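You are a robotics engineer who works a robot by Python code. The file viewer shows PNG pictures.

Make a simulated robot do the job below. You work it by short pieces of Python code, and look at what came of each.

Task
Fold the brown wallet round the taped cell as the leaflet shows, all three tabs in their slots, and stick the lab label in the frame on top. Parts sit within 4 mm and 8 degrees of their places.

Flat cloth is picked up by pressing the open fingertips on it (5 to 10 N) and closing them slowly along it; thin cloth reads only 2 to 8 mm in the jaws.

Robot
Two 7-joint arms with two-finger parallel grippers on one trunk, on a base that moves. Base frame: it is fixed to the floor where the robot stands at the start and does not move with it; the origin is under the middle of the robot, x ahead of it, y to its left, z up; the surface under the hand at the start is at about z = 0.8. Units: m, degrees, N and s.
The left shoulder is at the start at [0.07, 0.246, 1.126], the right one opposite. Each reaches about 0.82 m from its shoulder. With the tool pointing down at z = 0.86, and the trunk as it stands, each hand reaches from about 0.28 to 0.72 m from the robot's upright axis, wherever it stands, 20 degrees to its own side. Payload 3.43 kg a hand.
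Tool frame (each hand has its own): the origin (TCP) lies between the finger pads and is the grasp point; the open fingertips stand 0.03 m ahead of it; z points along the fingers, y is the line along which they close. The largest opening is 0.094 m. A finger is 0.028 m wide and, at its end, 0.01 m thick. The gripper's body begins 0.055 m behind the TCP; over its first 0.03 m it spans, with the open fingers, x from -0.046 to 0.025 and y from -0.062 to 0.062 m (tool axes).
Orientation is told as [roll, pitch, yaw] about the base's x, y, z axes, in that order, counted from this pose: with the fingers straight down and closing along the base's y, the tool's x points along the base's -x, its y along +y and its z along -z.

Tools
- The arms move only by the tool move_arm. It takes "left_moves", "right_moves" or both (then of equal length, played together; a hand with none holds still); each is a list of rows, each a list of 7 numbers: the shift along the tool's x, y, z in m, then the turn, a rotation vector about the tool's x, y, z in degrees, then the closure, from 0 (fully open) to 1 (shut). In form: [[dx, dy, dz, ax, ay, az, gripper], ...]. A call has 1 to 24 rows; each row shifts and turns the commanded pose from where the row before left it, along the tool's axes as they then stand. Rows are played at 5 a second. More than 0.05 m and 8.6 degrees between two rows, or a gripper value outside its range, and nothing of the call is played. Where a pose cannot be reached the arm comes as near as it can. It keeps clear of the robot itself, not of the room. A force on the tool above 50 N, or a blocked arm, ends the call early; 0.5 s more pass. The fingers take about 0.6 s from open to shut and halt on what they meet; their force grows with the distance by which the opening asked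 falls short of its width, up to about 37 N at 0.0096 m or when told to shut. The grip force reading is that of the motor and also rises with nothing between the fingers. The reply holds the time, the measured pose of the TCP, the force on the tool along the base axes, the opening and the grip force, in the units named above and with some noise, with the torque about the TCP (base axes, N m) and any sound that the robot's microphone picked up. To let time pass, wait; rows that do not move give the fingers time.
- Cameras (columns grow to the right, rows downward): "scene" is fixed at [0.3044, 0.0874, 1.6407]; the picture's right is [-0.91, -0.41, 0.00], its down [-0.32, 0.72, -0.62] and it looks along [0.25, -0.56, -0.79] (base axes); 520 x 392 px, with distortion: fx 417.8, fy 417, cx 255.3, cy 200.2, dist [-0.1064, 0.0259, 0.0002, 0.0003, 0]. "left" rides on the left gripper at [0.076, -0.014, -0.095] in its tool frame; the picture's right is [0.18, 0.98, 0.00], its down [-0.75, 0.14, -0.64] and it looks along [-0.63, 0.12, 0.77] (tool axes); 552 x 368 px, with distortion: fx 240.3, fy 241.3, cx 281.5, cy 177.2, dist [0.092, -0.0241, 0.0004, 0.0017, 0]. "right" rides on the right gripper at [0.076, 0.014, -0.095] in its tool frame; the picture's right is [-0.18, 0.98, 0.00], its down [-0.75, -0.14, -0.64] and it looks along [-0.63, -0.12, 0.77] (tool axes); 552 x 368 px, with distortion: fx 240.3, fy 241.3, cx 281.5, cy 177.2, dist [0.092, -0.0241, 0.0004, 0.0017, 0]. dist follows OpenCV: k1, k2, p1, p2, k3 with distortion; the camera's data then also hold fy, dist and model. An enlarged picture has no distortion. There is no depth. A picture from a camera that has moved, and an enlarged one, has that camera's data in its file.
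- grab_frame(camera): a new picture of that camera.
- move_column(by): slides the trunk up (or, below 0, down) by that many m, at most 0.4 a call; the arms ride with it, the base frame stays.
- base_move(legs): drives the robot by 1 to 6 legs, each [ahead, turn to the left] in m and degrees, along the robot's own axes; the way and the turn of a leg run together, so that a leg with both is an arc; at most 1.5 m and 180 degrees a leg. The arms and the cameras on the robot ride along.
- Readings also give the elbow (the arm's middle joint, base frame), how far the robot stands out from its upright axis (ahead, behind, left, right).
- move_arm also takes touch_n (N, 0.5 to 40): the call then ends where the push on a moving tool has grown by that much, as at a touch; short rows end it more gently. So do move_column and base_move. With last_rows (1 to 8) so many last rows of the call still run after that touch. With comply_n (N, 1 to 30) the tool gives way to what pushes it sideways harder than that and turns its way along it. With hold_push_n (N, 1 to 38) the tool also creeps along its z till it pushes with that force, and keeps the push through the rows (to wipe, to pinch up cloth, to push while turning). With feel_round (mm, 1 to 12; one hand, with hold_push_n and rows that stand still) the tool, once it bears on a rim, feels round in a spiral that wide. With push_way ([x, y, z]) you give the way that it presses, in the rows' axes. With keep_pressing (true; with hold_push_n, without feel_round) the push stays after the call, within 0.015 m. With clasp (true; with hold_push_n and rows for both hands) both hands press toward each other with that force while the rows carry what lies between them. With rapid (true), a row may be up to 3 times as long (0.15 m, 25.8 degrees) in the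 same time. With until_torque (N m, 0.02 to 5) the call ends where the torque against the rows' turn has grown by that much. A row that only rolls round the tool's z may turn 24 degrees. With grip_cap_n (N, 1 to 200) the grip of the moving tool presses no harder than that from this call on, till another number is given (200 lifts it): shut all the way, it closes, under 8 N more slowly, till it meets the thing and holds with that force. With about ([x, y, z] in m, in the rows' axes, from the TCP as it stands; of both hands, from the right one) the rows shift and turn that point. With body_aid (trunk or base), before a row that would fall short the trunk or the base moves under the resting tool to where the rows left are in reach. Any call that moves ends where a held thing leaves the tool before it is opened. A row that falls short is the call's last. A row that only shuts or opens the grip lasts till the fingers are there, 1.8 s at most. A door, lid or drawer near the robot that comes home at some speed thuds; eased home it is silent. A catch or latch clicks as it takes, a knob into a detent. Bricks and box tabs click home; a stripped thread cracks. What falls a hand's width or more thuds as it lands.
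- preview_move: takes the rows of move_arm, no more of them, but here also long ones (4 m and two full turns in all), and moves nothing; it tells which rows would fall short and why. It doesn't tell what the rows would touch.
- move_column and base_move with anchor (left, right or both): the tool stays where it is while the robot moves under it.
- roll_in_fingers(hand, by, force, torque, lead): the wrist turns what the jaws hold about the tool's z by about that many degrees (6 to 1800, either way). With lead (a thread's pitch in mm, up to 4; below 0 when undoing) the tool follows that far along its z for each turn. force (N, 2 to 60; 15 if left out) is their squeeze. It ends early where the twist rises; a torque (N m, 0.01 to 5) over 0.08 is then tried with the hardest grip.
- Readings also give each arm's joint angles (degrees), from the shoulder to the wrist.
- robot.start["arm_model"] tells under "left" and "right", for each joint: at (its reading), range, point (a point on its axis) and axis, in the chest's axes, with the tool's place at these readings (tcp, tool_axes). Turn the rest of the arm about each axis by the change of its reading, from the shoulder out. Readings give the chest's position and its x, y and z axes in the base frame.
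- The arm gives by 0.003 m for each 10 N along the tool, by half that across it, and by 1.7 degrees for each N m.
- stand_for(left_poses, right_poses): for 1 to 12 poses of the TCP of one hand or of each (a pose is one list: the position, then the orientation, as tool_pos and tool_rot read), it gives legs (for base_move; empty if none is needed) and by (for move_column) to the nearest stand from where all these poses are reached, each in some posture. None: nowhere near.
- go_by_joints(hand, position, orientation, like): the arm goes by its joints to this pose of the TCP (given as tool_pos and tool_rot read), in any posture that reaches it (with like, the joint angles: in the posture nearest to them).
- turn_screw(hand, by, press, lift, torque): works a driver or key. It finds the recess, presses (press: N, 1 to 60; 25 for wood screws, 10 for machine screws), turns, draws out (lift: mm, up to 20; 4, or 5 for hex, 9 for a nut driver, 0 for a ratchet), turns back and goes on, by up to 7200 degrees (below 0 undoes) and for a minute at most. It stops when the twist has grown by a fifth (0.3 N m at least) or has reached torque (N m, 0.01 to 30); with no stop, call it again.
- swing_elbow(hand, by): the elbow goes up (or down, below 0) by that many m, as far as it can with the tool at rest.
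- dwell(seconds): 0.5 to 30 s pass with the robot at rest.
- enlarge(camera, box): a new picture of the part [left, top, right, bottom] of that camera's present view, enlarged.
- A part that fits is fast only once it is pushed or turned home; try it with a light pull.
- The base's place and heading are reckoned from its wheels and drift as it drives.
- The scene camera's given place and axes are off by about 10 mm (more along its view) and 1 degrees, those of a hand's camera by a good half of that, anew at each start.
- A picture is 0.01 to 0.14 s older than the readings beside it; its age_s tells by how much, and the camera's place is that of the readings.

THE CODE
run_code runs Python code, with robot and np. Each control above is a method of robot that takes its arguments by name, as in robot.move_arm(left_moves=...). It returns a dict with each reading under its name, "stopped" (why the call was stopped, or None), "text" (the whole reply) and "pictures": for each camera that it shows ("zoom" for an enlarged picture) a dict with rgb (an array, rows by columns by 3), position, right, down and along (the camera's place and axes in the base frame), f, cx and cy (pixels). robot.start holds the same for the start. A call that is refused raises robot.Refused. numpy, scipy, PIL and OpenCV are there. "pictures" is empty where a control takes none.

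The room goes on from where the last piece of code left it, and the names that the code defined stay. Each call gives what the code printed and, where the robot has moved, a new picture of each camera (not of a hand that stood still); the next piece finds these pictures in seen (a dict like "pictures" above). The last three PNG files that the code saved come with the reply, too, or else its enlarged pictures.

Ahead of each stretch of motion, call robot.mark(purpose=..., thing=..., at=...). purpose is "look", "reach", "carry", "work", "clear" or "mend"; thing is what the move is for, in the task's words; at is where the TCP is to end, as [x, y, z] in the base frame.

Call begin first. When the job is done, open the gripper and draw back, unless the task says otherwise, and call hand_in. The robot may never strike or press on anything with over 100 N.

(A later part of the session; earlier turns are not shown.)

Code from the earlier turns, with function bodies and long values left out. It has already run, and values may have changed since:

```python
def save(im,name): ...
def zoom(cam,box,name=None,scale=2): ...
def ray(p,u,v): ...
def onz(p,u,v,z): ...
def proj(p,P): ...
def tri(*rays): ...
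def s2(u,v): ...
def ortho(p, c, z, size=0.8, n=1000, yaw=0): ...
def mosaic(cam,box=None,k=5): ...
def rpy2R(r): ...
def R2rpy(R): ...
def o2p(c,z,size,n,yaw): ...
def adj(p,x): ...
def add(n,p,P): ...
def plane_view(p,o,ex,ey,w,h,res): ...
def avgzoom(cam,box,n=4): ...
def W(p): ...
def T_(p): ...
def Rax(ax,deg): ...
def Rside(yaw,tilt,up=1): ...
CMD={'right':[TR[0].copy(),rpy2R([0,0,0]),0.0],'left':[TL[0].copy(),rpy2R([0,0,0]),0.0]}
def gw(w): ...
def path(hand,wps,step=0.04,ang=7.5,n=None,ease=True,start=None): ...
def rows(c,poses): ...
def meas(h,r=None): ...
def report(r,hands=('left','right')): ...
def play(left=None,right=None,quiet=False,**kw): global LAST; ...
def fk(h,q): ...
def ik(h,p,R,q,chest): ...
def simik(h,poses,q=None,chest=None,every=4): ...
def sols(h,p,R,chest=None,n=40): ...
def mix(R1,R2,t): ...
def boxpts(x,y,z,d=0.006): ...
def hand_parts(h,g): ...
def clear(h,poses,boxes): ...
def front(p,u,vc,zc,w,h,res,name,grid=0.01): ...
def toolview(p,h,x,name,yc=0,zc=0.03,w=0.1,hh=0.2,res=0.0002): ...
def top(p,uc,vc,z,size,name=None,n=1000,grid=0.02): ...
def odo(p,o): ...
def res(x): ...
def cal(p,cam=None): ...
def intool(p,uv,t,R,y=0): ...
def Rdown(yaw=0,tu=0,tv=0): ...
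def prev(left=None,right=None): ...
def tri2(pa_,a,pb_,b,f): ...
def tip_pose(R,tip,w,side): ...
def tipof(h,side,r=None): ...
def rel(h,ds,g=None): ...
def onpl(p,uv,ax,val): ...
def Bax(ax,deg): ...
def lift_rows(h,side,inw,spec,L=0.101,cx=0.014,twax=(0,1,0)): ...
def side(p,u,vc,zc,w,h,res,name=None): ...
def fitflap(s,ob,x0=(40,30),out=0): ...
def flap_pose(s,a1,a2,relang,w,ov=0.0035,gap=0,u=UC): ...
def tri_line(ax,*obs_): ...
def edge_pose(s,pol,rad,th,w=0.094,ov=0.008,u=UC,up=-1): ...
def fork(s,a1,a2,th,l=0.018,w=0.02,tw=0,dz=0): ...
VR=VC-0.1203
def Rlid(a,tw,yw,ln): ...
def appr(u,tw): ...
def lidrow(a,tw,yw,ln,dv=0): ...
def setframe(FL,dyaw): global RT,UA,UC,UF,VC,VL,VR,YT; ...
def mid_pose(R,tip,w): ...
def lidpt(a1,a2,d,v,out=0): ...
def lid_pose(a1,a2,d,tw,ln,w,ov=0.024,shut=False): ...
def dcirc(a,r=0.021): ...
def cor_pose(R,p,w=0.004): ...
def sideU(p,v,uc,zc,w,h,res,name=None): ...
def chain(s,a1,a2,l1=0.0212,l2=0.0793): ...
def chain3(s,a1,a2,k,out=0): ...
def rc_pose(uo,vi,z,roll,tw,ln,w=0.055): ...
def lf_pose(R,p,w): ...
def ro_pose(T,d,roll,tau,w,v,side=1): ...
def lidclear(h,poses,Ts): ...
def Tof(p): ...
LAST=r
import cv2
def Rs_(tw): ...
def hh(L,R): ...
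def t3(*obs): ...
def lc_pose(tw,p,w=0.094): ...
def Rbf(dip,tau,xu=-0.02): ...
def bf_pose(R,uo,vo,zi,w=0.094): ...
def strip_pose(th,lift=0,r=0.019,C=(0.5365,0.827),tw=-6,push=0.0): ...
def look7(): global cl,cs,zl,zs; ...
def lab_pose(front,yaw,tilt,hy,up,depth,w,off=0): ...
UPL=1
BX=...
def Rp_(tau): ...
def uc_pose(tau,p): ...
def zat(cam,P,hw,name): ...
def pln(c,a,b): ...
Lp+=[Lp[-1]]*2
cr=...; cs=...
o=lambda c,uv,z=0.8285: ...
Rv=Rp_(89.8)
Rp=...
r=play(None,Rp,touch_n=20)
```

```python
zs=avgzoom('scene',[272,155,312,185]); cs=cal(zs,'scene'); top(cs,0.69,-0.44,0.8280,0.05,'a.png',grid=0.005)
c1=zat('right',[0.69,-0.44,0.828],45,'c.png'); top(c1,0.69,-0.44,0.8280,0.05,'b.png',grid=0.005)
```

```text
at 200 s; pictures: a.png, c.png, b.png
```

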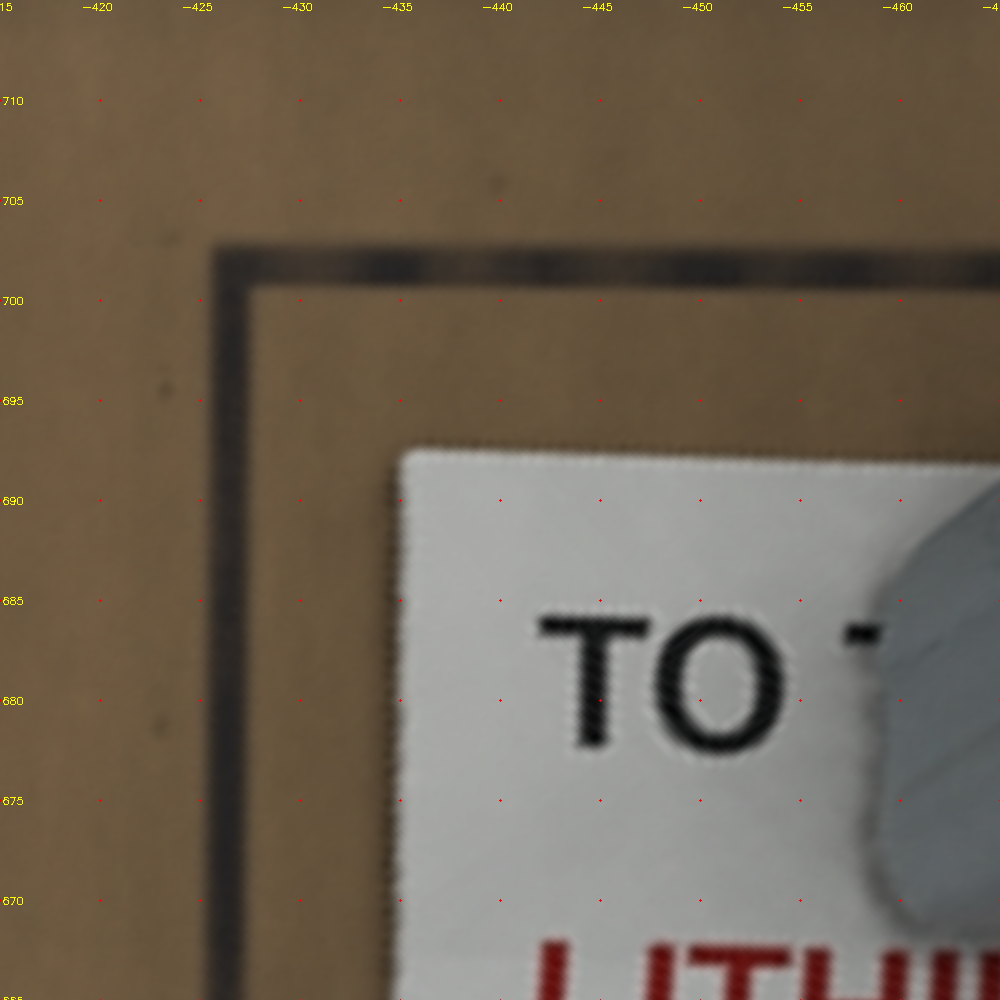

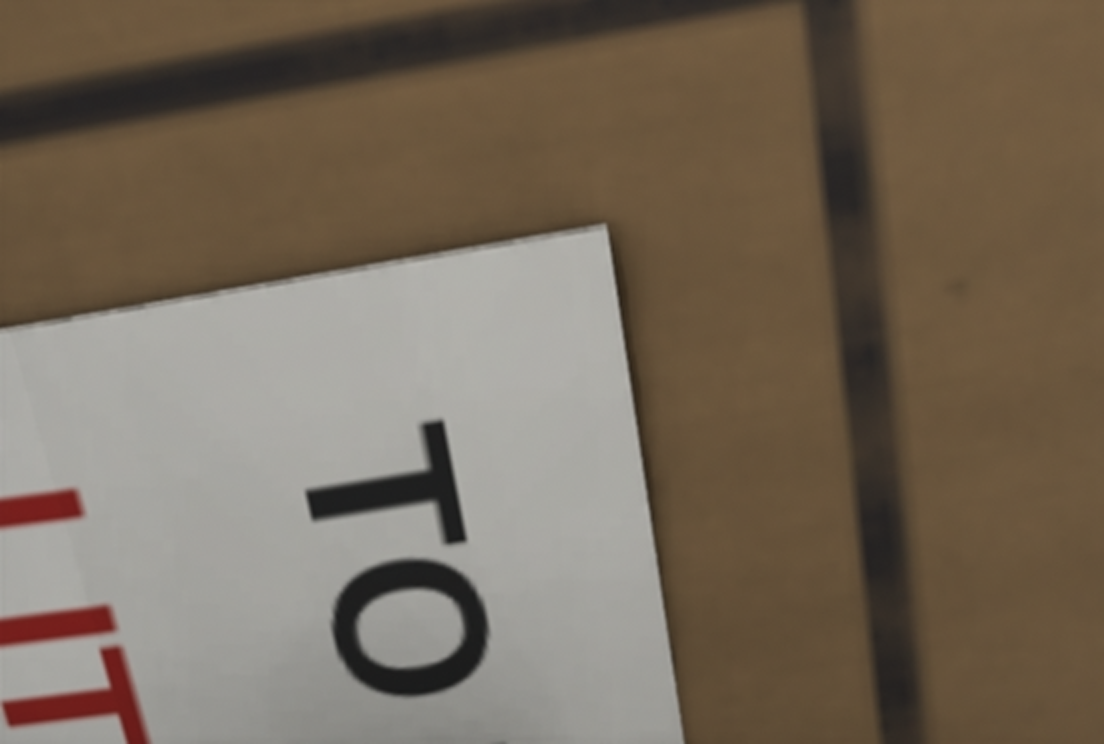

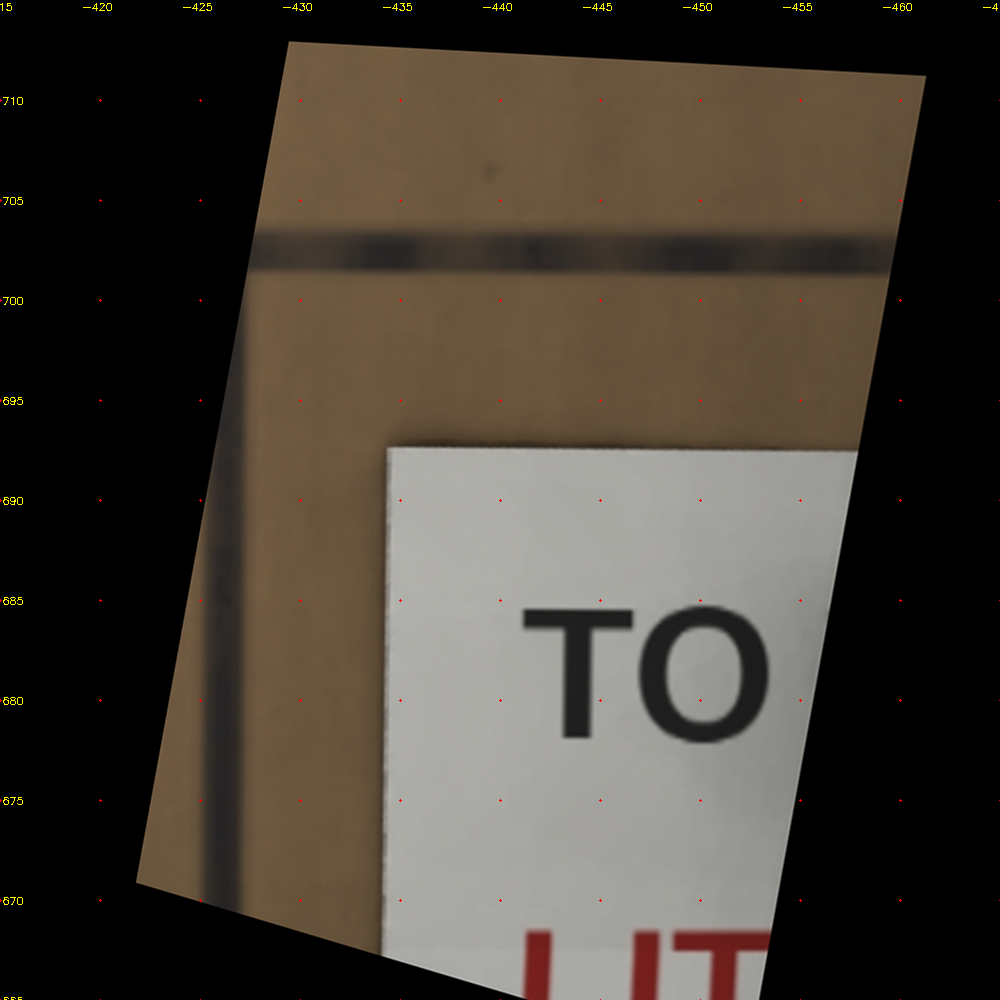

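```python
Lp=rel('left',[[x,0,0] for x in (0.001,0.0024,0.0024,0.0024)]); Rp=rel('right',[[x,0,0] for x in (0.001,0.0028,0.0028,0.0028)])
r=play(Lp,Rp)
c1=zat('right',[0.685,-0.436,0.828],60,'c.png'); top(c1,0.69,-0.44,0.8280,0.05,'b.png',grid=0.005)
zs=zoom('scene',[255,135,355,215],'a.png')
```

```text
t 201.4 stopped: None ["left joints allow a turn about the tool's z of: [20.0, -360.0]", "right joints allow a turn about the tool's z of: [250.0, -100.0]", 'stops so far: 1, the hardest at 69 N']
  left uvz [ 0.5679 -0.4627  0.8511] err mm [-1.3  0.9  0.4] deg [-0.1 -0.3  0. ] F [-1.6  1.1  0.9] M [0.08 0.01 0.03] w 0.0004 35.3 q [108.4, -14.4, 25.4, 117.2, -27.8, 116.9, -145.1] elb [ 0.45 -0.32  1.19]
  right uvz [ 0.678  -0.4719  0.8574] err mm [-3.8  0.2  1.9] deg [-0.1  0.4  0.5] F [-2.  -0.9  3.8] M [-0.02  0.06  0.01] w 0.0001 27.8 q [89.3, 1.4, 75.5, 55.5, 70.3, 93.1, -68.5] elb [ 0.45 -0.7   1.11]
at 201 s; pictures: scene, c.png, b.png, a.png
```

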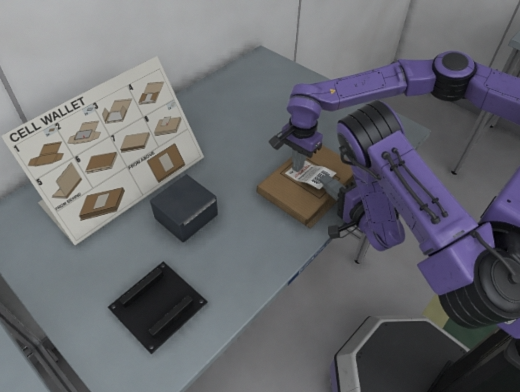

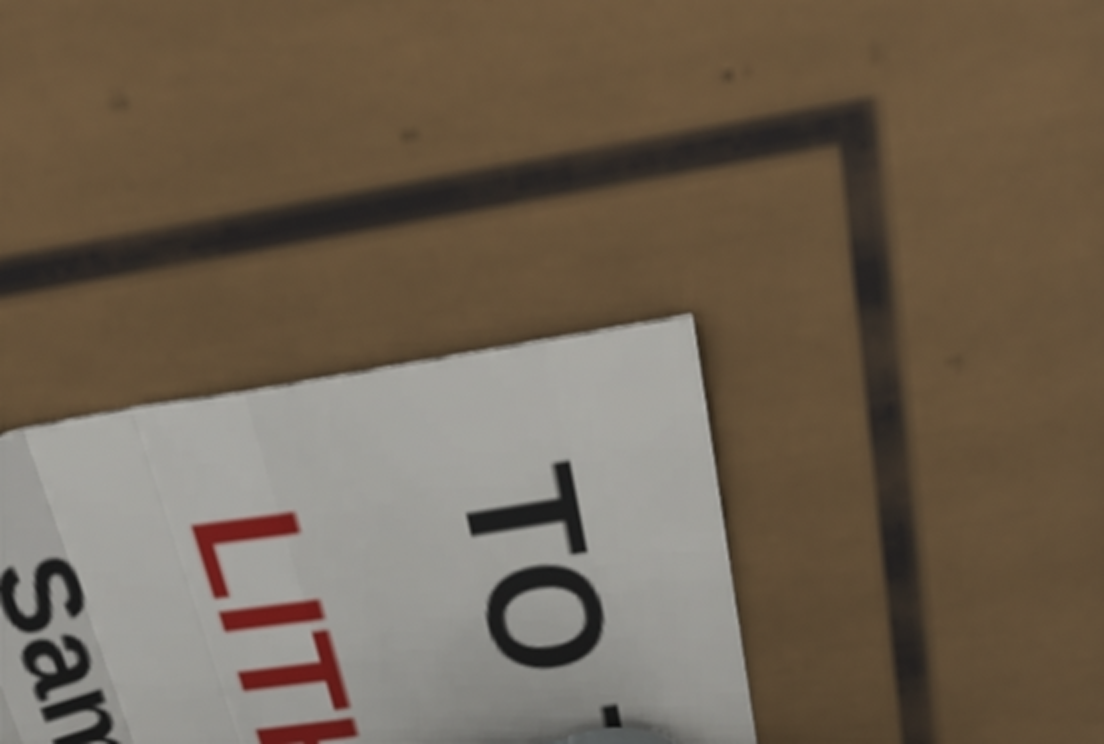

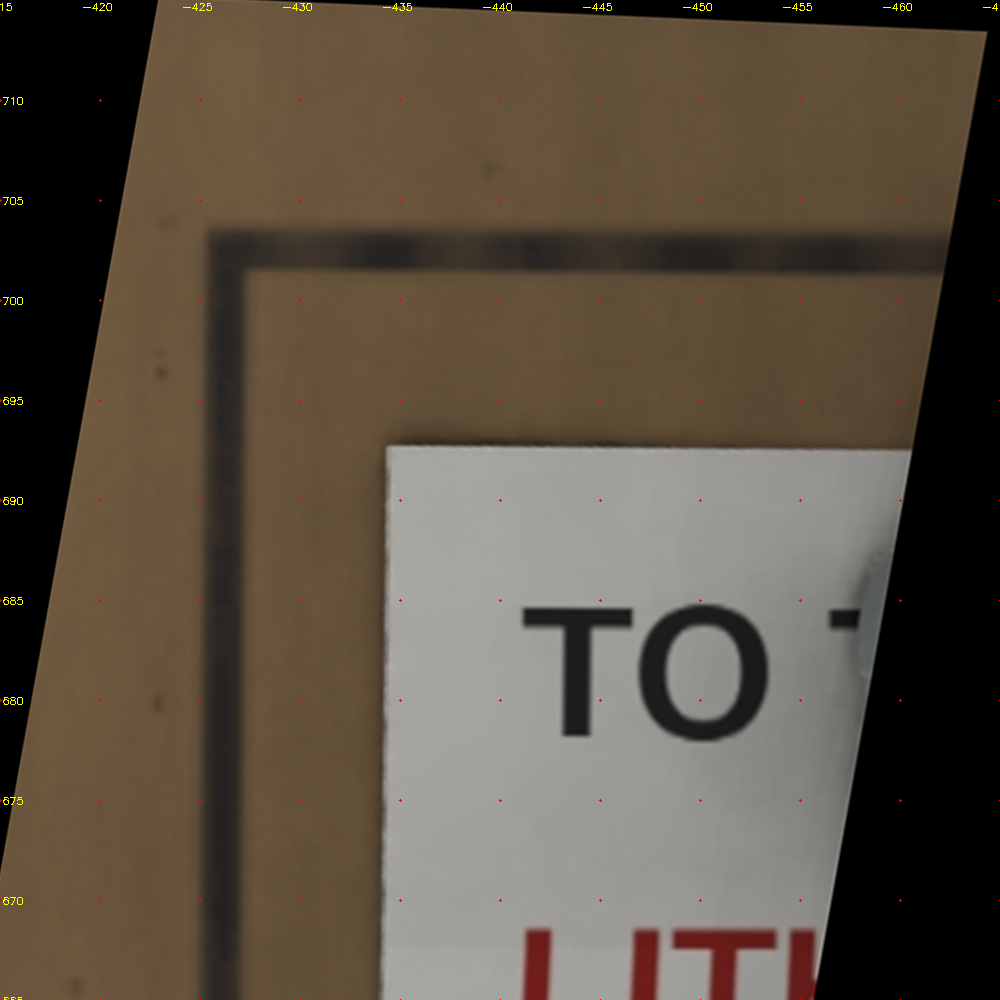

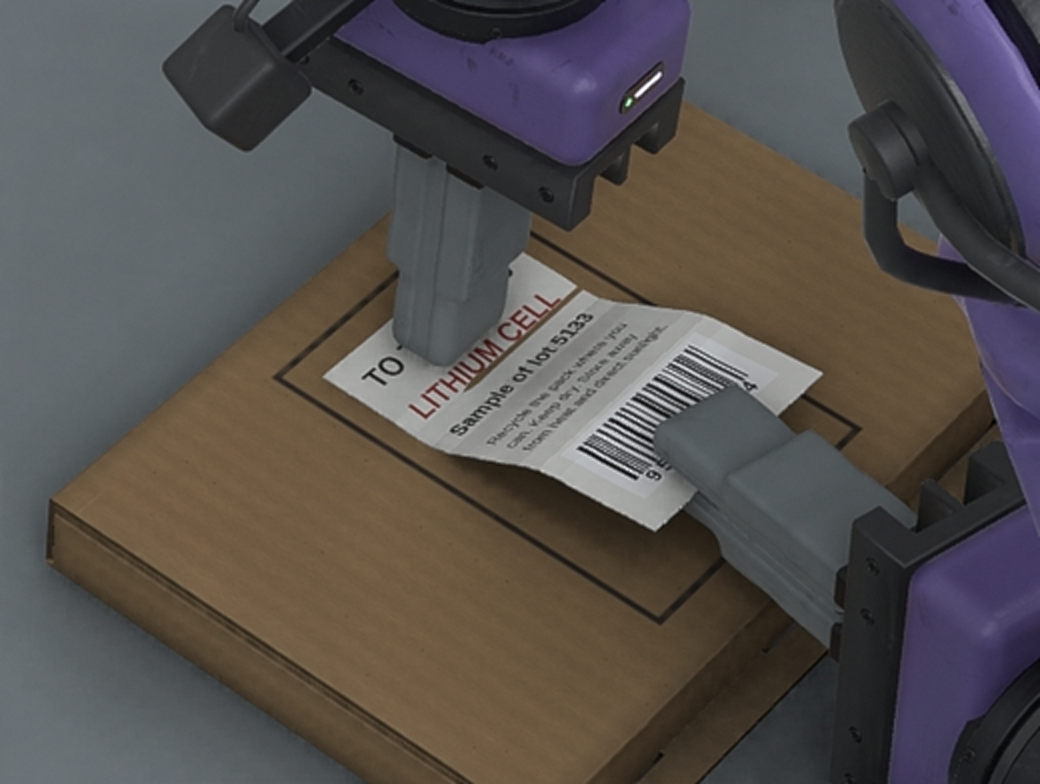

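```python
c=CMD['left']; ax=c[1][:,2]
Lp=rel('left',[[0,0,0.0015]],gw(0.007))+rel('left',[[-0.001,0,0.003]]*2,gw(0.014))
fin=[W([0.545,-0.27,0.96]),Rside(-25,12,UPL),0.0]
Lp+=path('left',[[c[0]-ax*0.03+[0,0,0.001],c[1],gw(0.014)],[c[0]-ax*0.05+W([0,0.015,0.02]),mix(c[1],fin[1],.3),gw(0.025)],fin],start=Lp[-1],step=0.018)
clear('left',Lp,{'wallet':([0.555,VR,0.8],[0.72,VL,0.828]),'bench':BX['bench'],'disp':BX['disp']})
if prev(Lp,None):
    robot.mark(purpose='clear',thing='lab label',at=list(map(float,fin[0])))
    r=play(Lp,None); report(r,['right'])
    zs=zoom('scene',[255,135,355,215],'a.png'); zr=zoom('right',[30,40,380,240],'b.png')
```

```text
{'wallet': (0.0032, 'f-', 2), 'bench': (0.0112, 'body', 0), 'disp': (0.1744, 'f-', 18)}
19 left hand would fall short: row 13, 14, 15, 16, 17, 18 (row 13: joint 4 at its end (1 is at the shoulder); short by 0.009 m and 0.0 degrees; the last pose is in reach with the trunk moved by 0.05 m; with body_aid the robot looks for a place from which the rows are in reach)
at 201 s; pictures: scene
```

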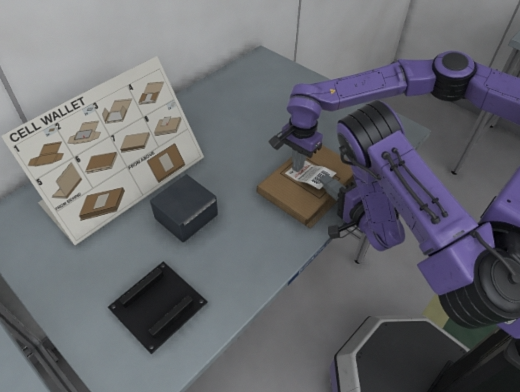

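```python
Lp=rel('left',[[0,0,0.0015]],gw(0.007))+rel('left',[[-0.001,0,0.003]]*2,gw(0.014))
fin=[W([0.565,-0.225,0.905]),Rside(-15,5,UPL),0.0]
Lp+=path('left',[[c[0]-ax*0.028+[0,0,0.001],c[1],gw(0.014)],[c[0]-ax*0.042+W([0,0.02,0.016]),mix(c[1],fin[1],.3),gw(0.022)],fin],start=Lp[-1],step=0.02)
clear('left',Lp,{'wallet':([0.555,VR,0.8],[0.72,VL,0.828]),'bench':BX['bench'],'disp':BX['disp']}); clear('left',Lp[7:],{'wallet':([0.555,VR,0.8],[0.72,VL,0.828])})
if prev(Lp,None):
    robot.mark(purpose='clear',thing='lab label',at=list(map(float,fin[0])))
    r=play(Lp,None); report(r,['right'])
    zs=zoom('scene',[255,135,355,215],'a.png'); zr=zoom('right',[30,40,380,240],'b.png')
```

```text
{'wallet': (0.0032, 'f-', 2), 'bench': (0.0112, 'body', 0), 'disp': (0.1435, 'f-', 18)}
{'wallet': (0.022, 'f-', 0)}
19 every row is in reach
t 205.7 stopped: None ["left joints allow a turn about the tool's z of: [40.0, -330.0]", 'stops so far: 1, the hardest at 69 N']
  left uvz [ 0.5656 -0.2254  0.9035] err mm [ 0.6 -0.4 -1.5] deg [-0.1  0.2 -0.3] F [ 0.4  0.2 -0.8] M [-0.02  0.   -0.02] w 0.0938 0.1 q [118.5, -7.2, -13.1, 136.8, -62.3, 133.0, -128.0] elb [ 0.45 -0.26  1.24]
t 205.7 stopped: None ["left joints allow a turn about the tool's z of: [40.0, -330.0]", 'stops so far: 1, the hardest at 69 N']
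  right uvz [ 0.6797 -0.4732  0.859 ] err mm [-2.1 -1.1  3.5] deg [-0.1  0.4  0.5] F [-1.3 -1.5  4.3] M [-0.06  0.03 -0.01] w 0.0001 27.2 q [89.2, 1.2, 75.5, 55.2, 70.3, 93.1, -68.7] elb [ 0.45 -0.7   1.11]
at 206 s; pictures: scene, left, a.png, b.png
```

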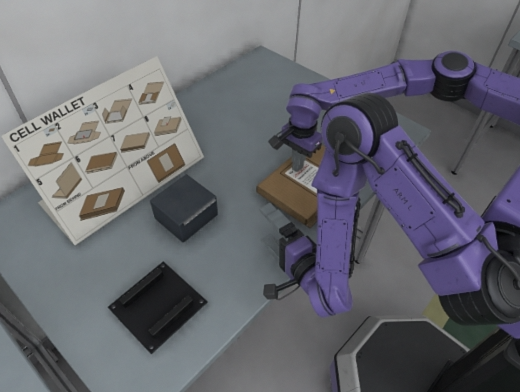

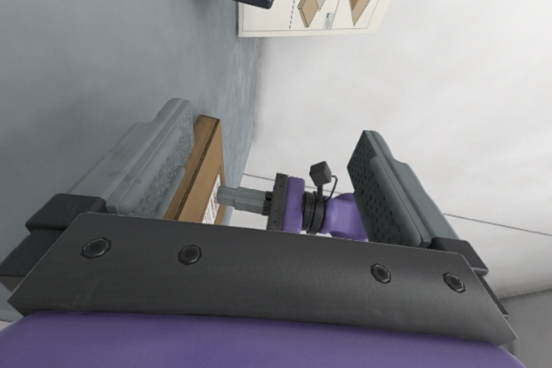

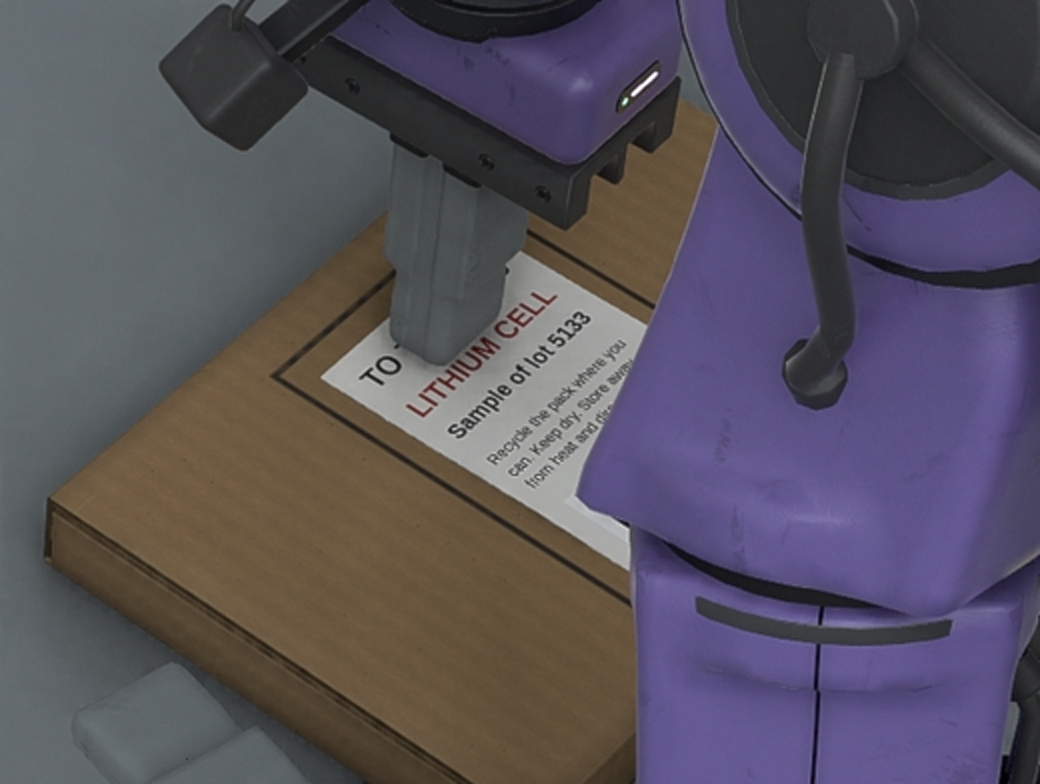

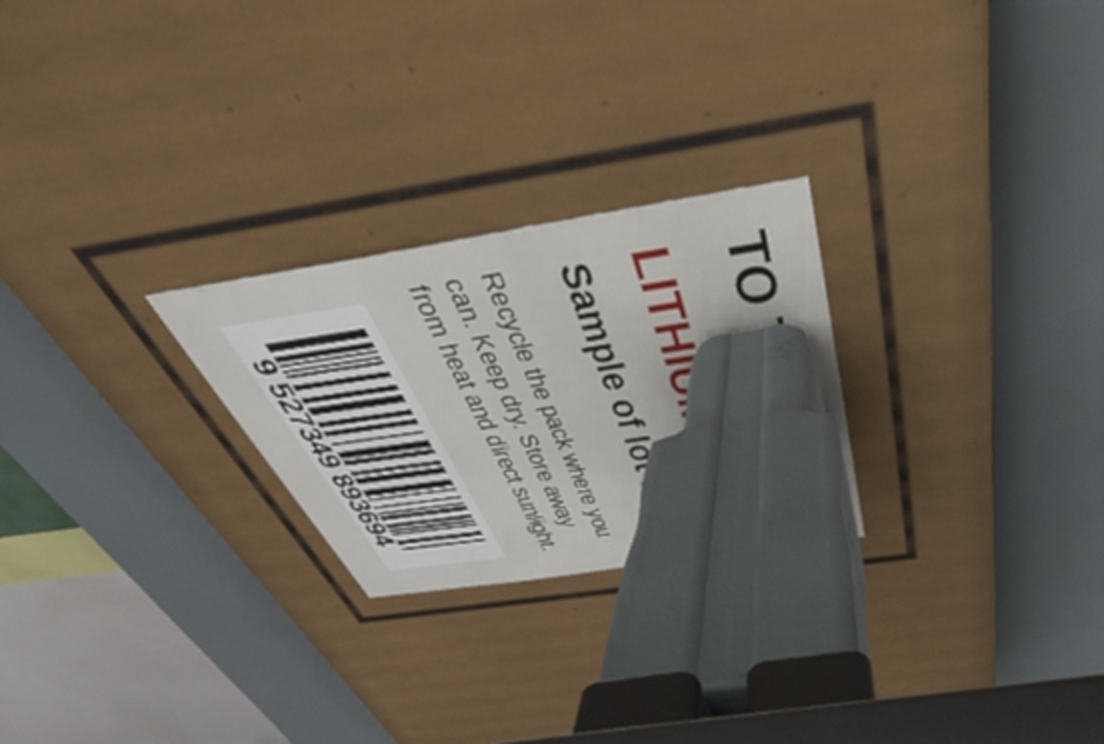

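```python
def dab(u0,u,first=False):
    P=[] if first else [mid_pose(Rv,[u0,-0.472,0.829],0),mid_pose(Rv,[u0-0.003,-0.472,0.835],0),mid_pose(Rv,[(u0+u)/2,-0.472,0.838],0),mid_pose(Rv,[u+0.003,-0.472,0.835],0),mid_pose(Rv,[u,-0.472,0.8305],0),mid_pose(Rv,[u,-0.472,0.8275],0)]
    return P+[mid_pose(Rv,[u,-0.472,z],0) for z in (0.8245,0.8225,0.8225,0.8225,0.8225)]
robot.mark(purpose='work',thing='lab label, pressed down along its length',at=list(map(float,dab(0.636,0.597)[-1][0])))
if prev(None,dab(0,0.680,True)+dab(0.68,0.636)+dab(0.636,0.597)):
    for P in (dab(0,0.680,True),dab(0.68,0.636),dab(0.636,0.597)):
        r=play(None,P)
        if r['stopped']: break
    zs=zoom('scene',[255,135,355,215],'a.png'); zr=zoom('right',[130,0,520,240],'b.png')
```

```text
27 every row is in reach
t 206.8 stopped: None ["right joints allow a turn about the tool's z of: [250.0, -100.0]", 'stops so far: 1, the hardest at 69 N']
  right uvz [ 0.6796 -0.4731  0.859 ] err mm [-0.4 -1.   6.5] deg [-0.2 -0.   0.4] F [ 1.  -2.6 10.3] M [-0.09 -0.08  0.07] w 0.0001 27.6 q [89.3, 1.3, 75.5, 55.5, 70.1, 92.8, -68.2] elb [ 0.45 -0.7   1.11]
t 209.1 stopped: None ["right joints allow a turn about the tool's z of: [280.0, -110.0]", 'stops so far: 1, the hardest at 69 N']
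  right uvz [ 0.6351 -0.4724  0.8582] err mm [-0.9 -0.3  5.7] deg [-0.2  0.1  0.3] F [-0.3 -1.4  9.7] M [-0.12  0.01 -0.02] w 0.0001 28.0 q [90.7, 8.2, 75.5, 71.9, 68.2, 91.4, -58.0] elb [ 0.44 -0.74  1.12]
t 211.4 stopped: None ["right joints allow a turn about the tool's z of: [300.0, -120.0]", 'stops so far: 1, the hardest at 69 N']
  right uvz [ 0.5958 -0.4735  0.8581] err mm [-1.2 -1.4  5.6] deg [-0.1  0.1  0.3] F [-0.8 -1.1  9.7] M [-0.1  -0.01  0.  ] w 0.0001 27.8 q [90.6, 12.9, 76.6, 83.7, 65.0, 91.8, -50.7] elb [ 0.44 -0.76  1.12]
at 211 s; pictures: scene, right, a.png, b.png
```

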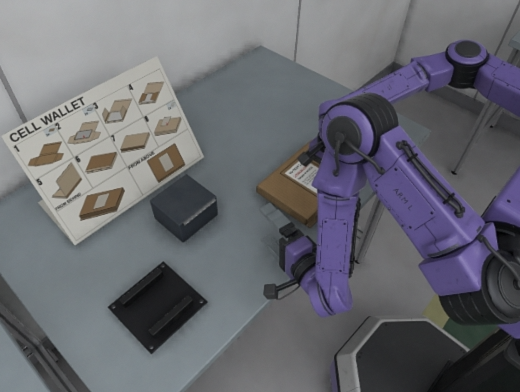

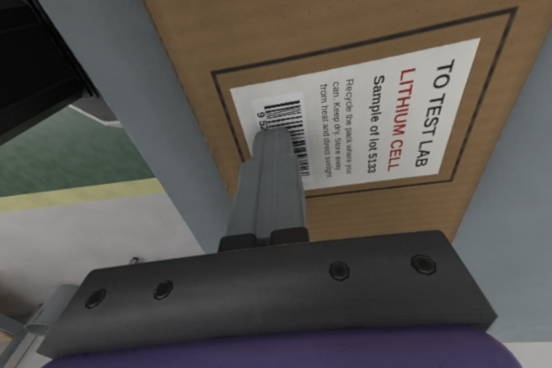

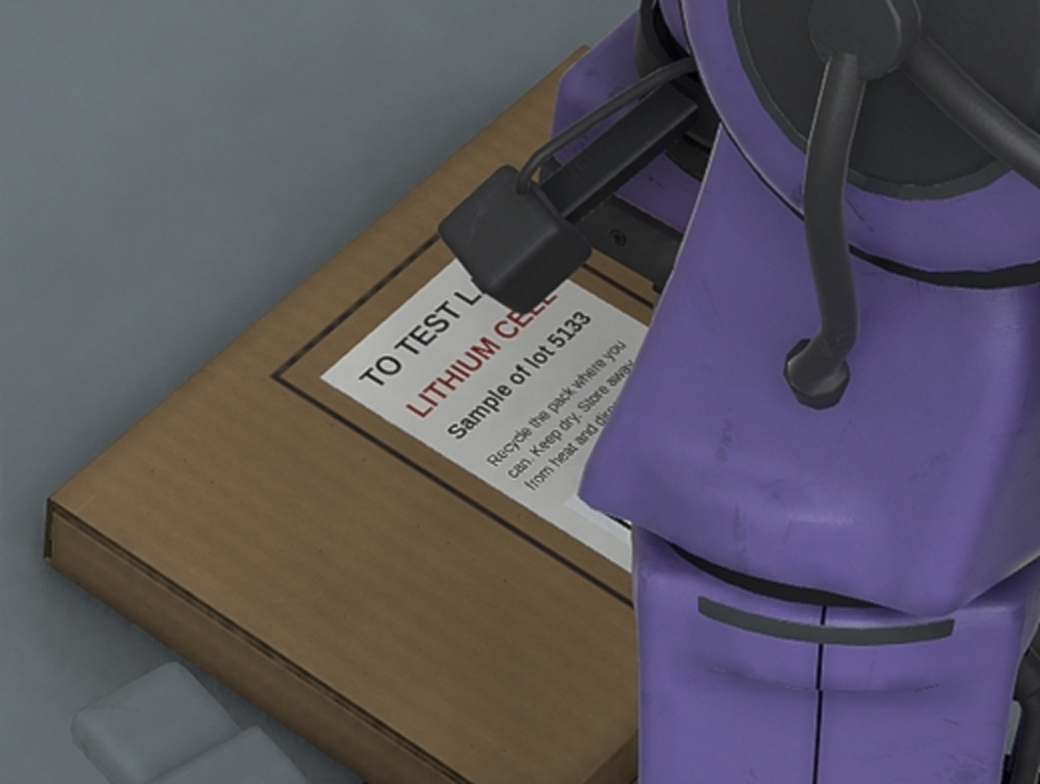

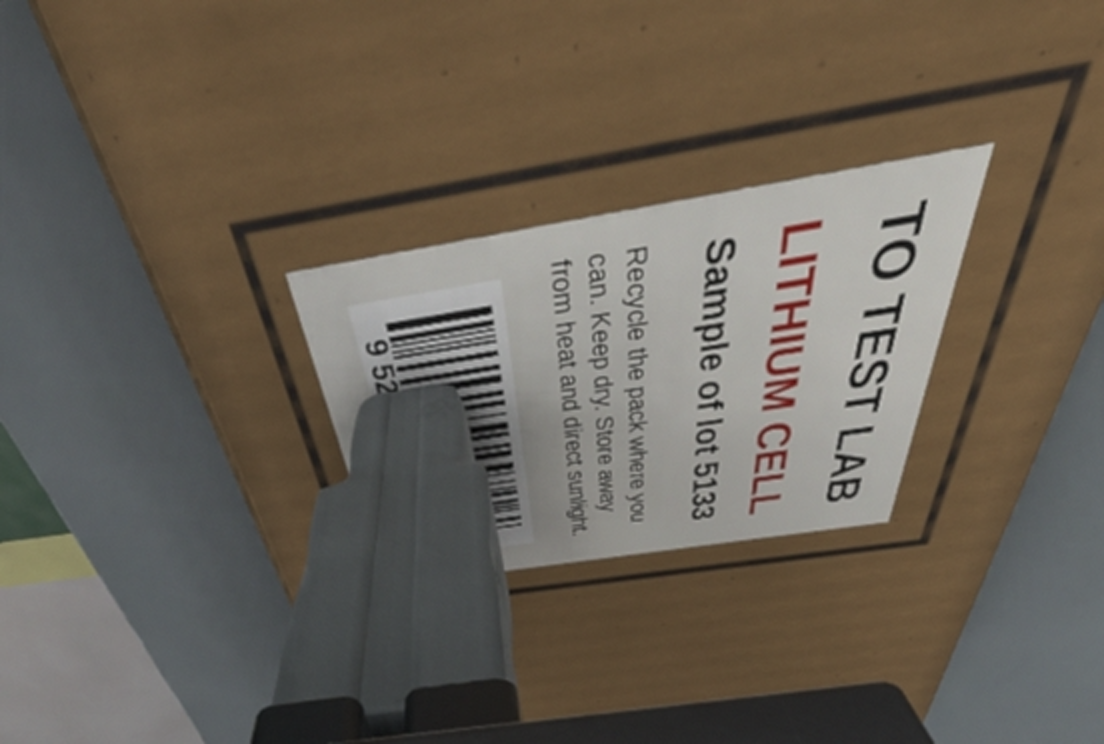

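```python
fin=mid_pose(Bax([0,0,1],-20)@Rp_(40),[0.50,-0.65,0.93],0.094)
Rp=path('right',[mid_pose(Rv,[0.597,-0.474,0.845],0),mid_pose(mix(Rv,fin[1],.3),[0.575,-0.52,0.89],0.03),fin],step=0.025)
if prev(None,Rp):
    robot.mark(purpose='clear',thing='brown wallet with the lab label',at=list(map(float,fin[0])))
    r=play(None,Rp)
    zr=avgzoom('right',[190,0,470,190]); cr=cal(zr,'right'); save(cv2.resize(zr['rgb'],None,fx=2,fy=2,interpolation=cv2.INTER_CUBIC),'a.png')
    top(cr,0.638,-0.473,0.8285,0.16,'b.png',grid=0.01)
    zl=zoom('left',[130,100,290,230],'c.png')
```

```text
13 every row is in reach
t 214.6 stopped: None ["right joints allow a turn about the tool's z of: [230.0, -110.0]", 'stops so far: 1, the hardest at 69 N']
  right uvz [ 0.493  -0.6744  0.9505] err mm [ 0.9 -2.8  1.2] deg [-0.   0.3  0.4] F [ 0.8  0.2 -0.3] M [ 0.03 -0.01 -0.01] w 0.0937 0.1 q [74.5, 89.5, 95.2, 132.0, 105.4, 49.9, -61.6] elb [ 0.17 -1.    1.12]
at 215 s; pictures: scene, right, a.png, b.png, c.png
```

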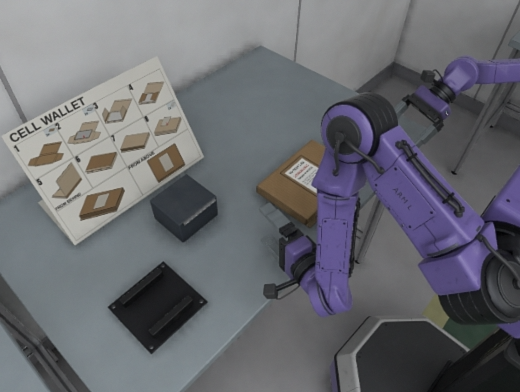

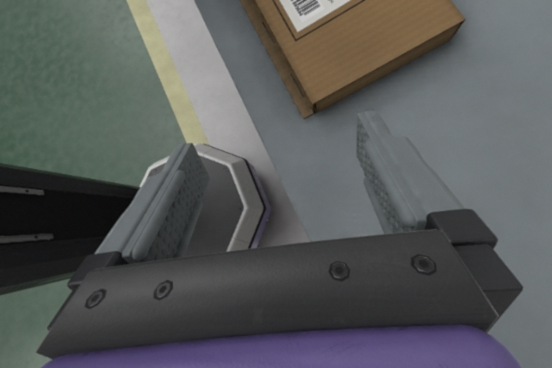

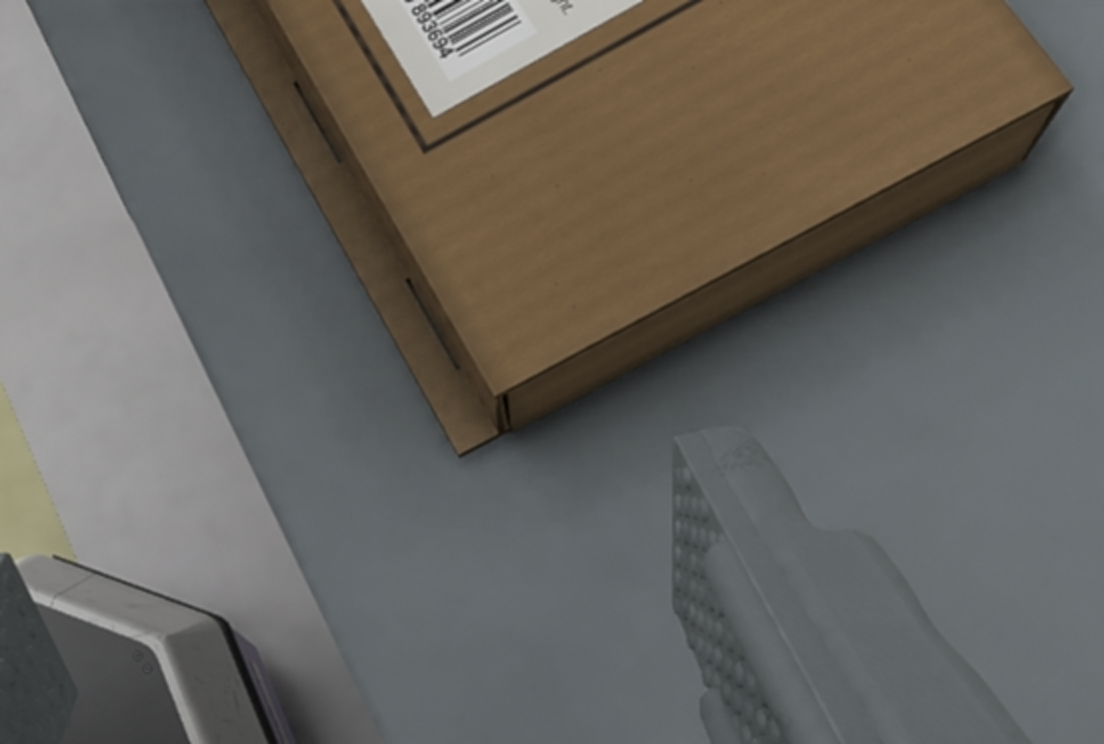

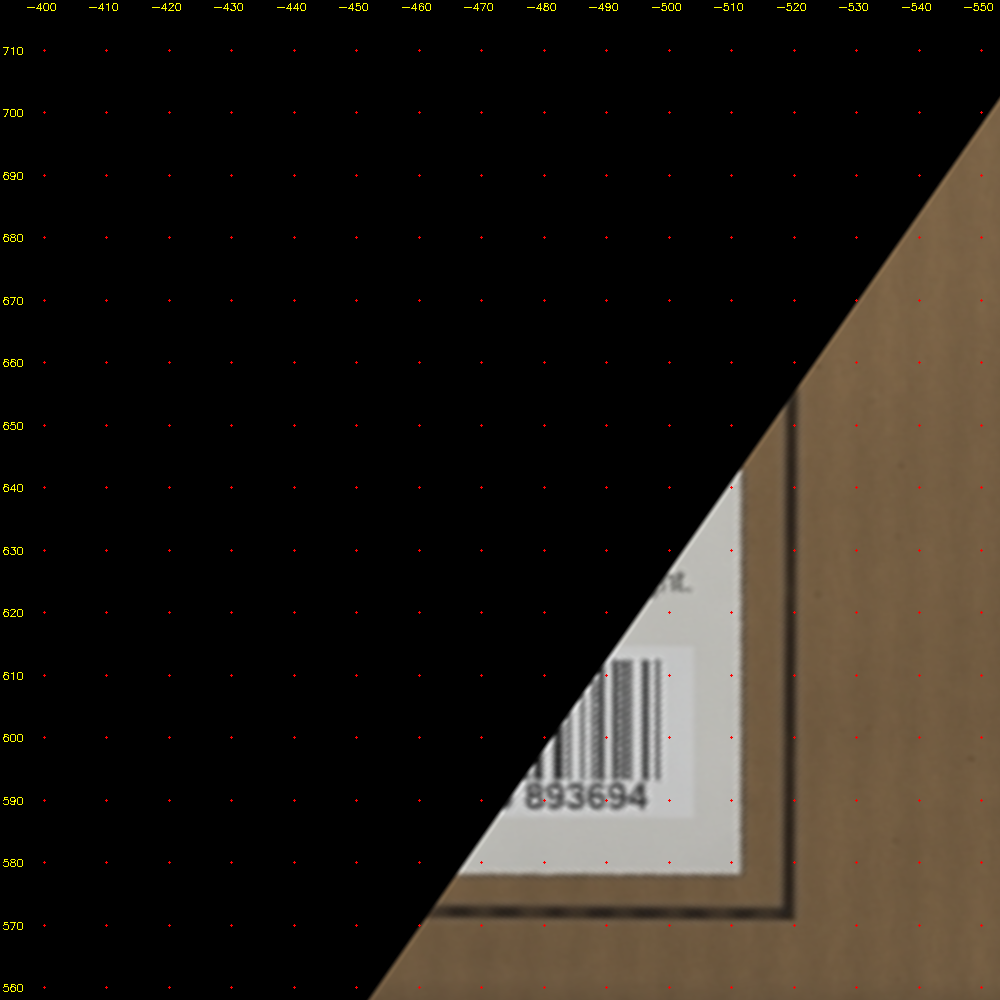

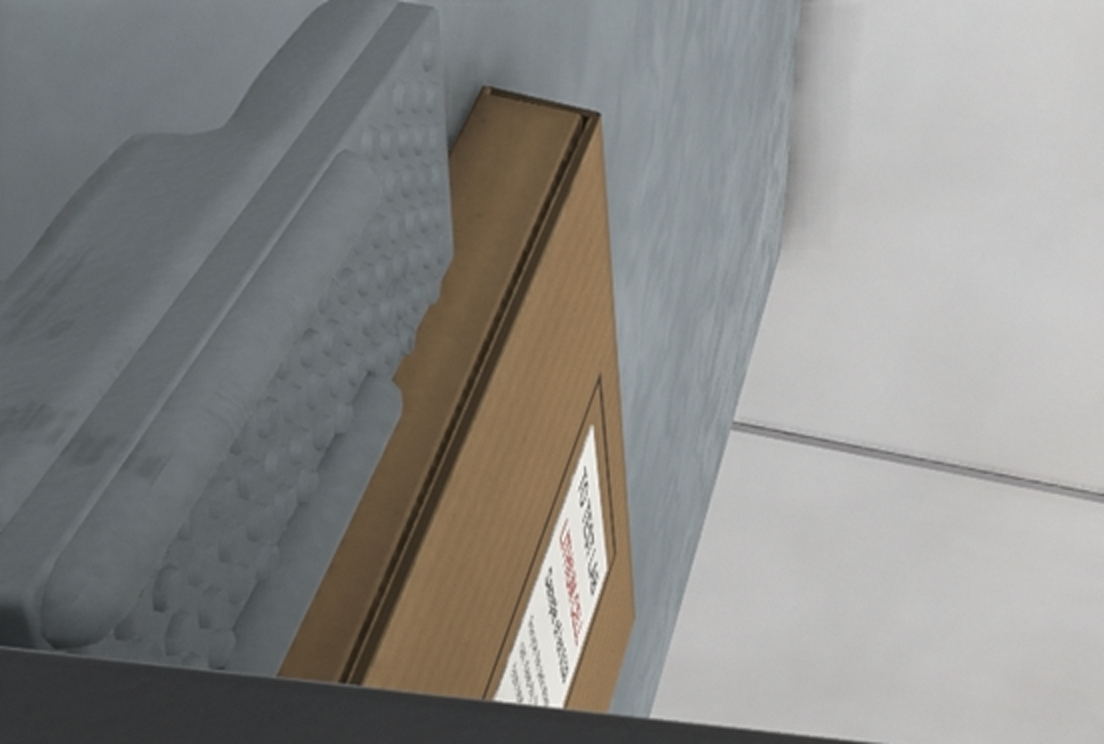

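```python
c1=zat('right',[0.712,-0.594,0.815],24,'a.png'); c2=zat('left',[0.712,-0.352,0.815],24,'b.png')
zs=avgzoom('scene',[252,135,335,225]); cs=cal(zs,'scene'); top(cs,0.64,-0.45,0.8285,0.24,'c.png',grid=0.02)
print(T_(c1['position']),T_(c2['position']))
```

```text
[ 0.5033 -0.7009  1.0701] [ 0.4967 -0.1311  0.9048]
at 215 s; pictures: a.png, b.png, c.png
```

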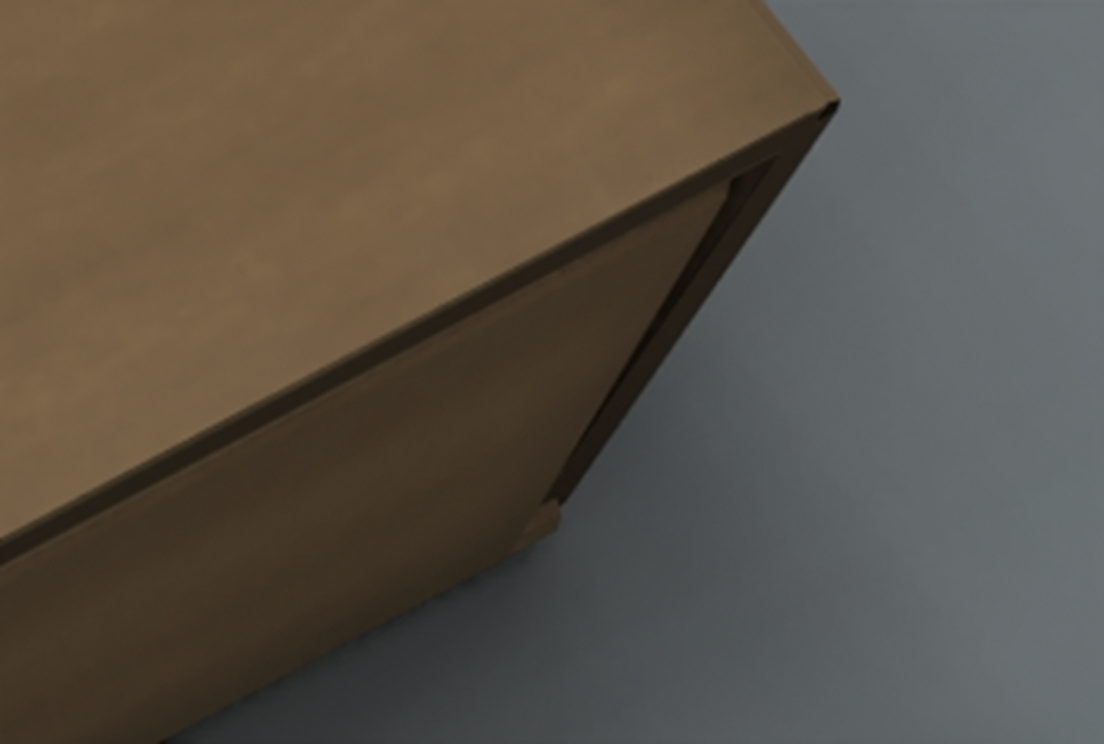

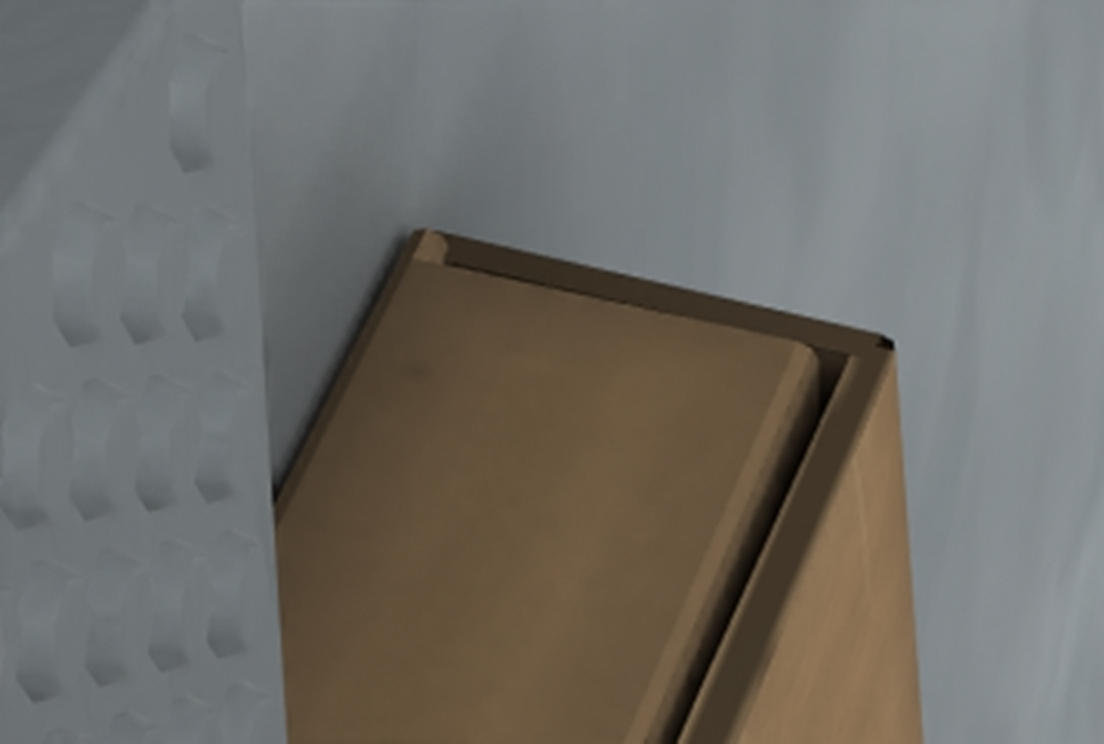

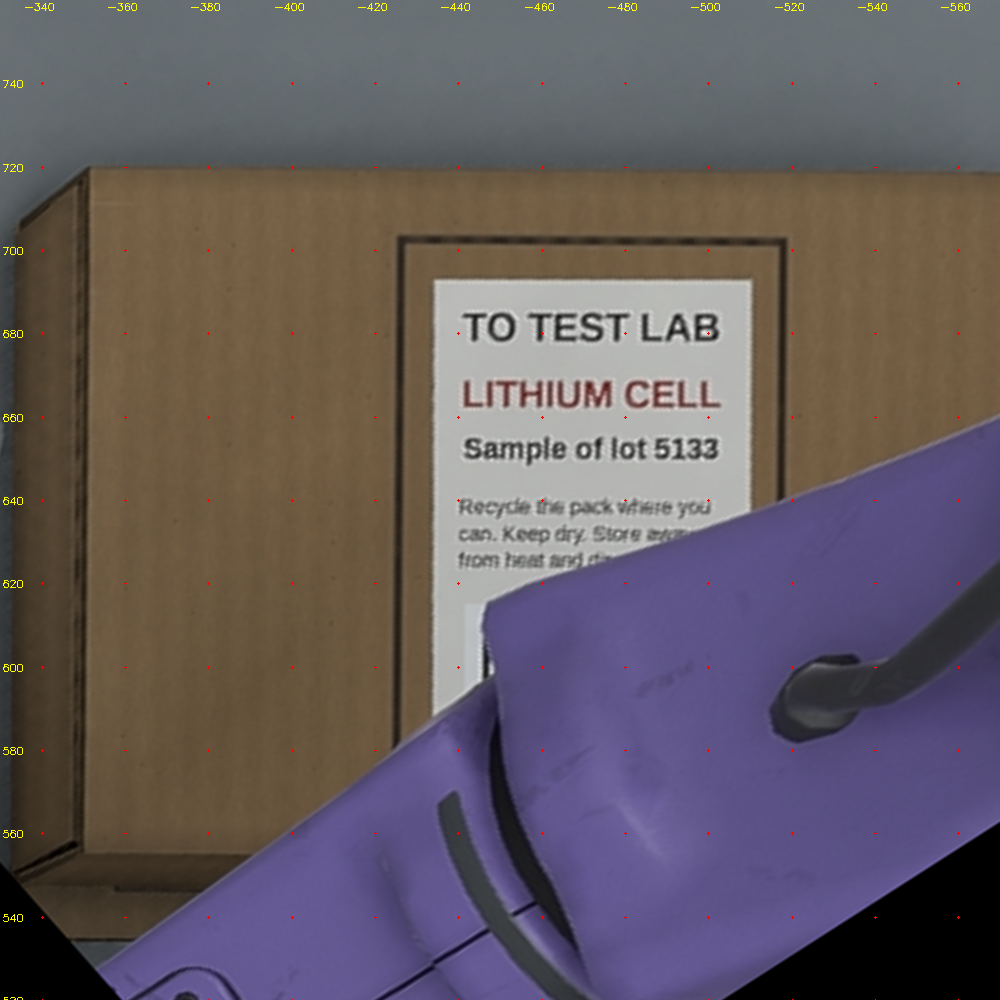

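```python
for n,c,a,b in (('right',c1,(512,552),(724,207)),('left',c2,(412,260),(796,341))):
    p=onpl(c,s2(*a),0,0.716); q=onpl(c,s2(*b),0,0.716); print(n,p,q,np.degrees(np.arctan2(q[1]-p[1],q[2]-p[2])))
p=onpl(c2,s2(428,229),1,-0.351); q=onpl(c2,s2(886,336),1,-0.351); print('spine',np.degrees(np.arctan2(q[0]-p[0],q[2]-p[2])))
print(LAST['text'][-400:])
```

```text
right [ 0.716  -0.595   0.8022] [ 0.716  -0.5936  0.8224] 4.04890939088099
left [ 0.716  -0.3498  0.8058] [ 0.716  -0.3497  0.8264] 0.10446528383434563
spine -1.6295971252586745
_elbow: [-0.1369, -1.0067, 1.1208]
right joints allow a turn about the tool's z of: [230.0, -110.0]
trunk travel left (down, up): [-0.706, 0.134]
robot x, y, heading: [-0.0423, -0.4694, -21.2]
stands out: [0.487, 0.272, 0.387, 0.603]
chest position: [-0.0413, -0.4701, 1.127]
chest axes: [[0.9344, -0.3562, -0.0001], [0.3562, 0.9344, 0.0001], [0.0, -0.0002, 1.0]]
stops so far: 1, the hardest at 69 N
at 215 s; pictures: none, as the robot has not moved
```

Request:
hand_in()

```text
Handed in.
```

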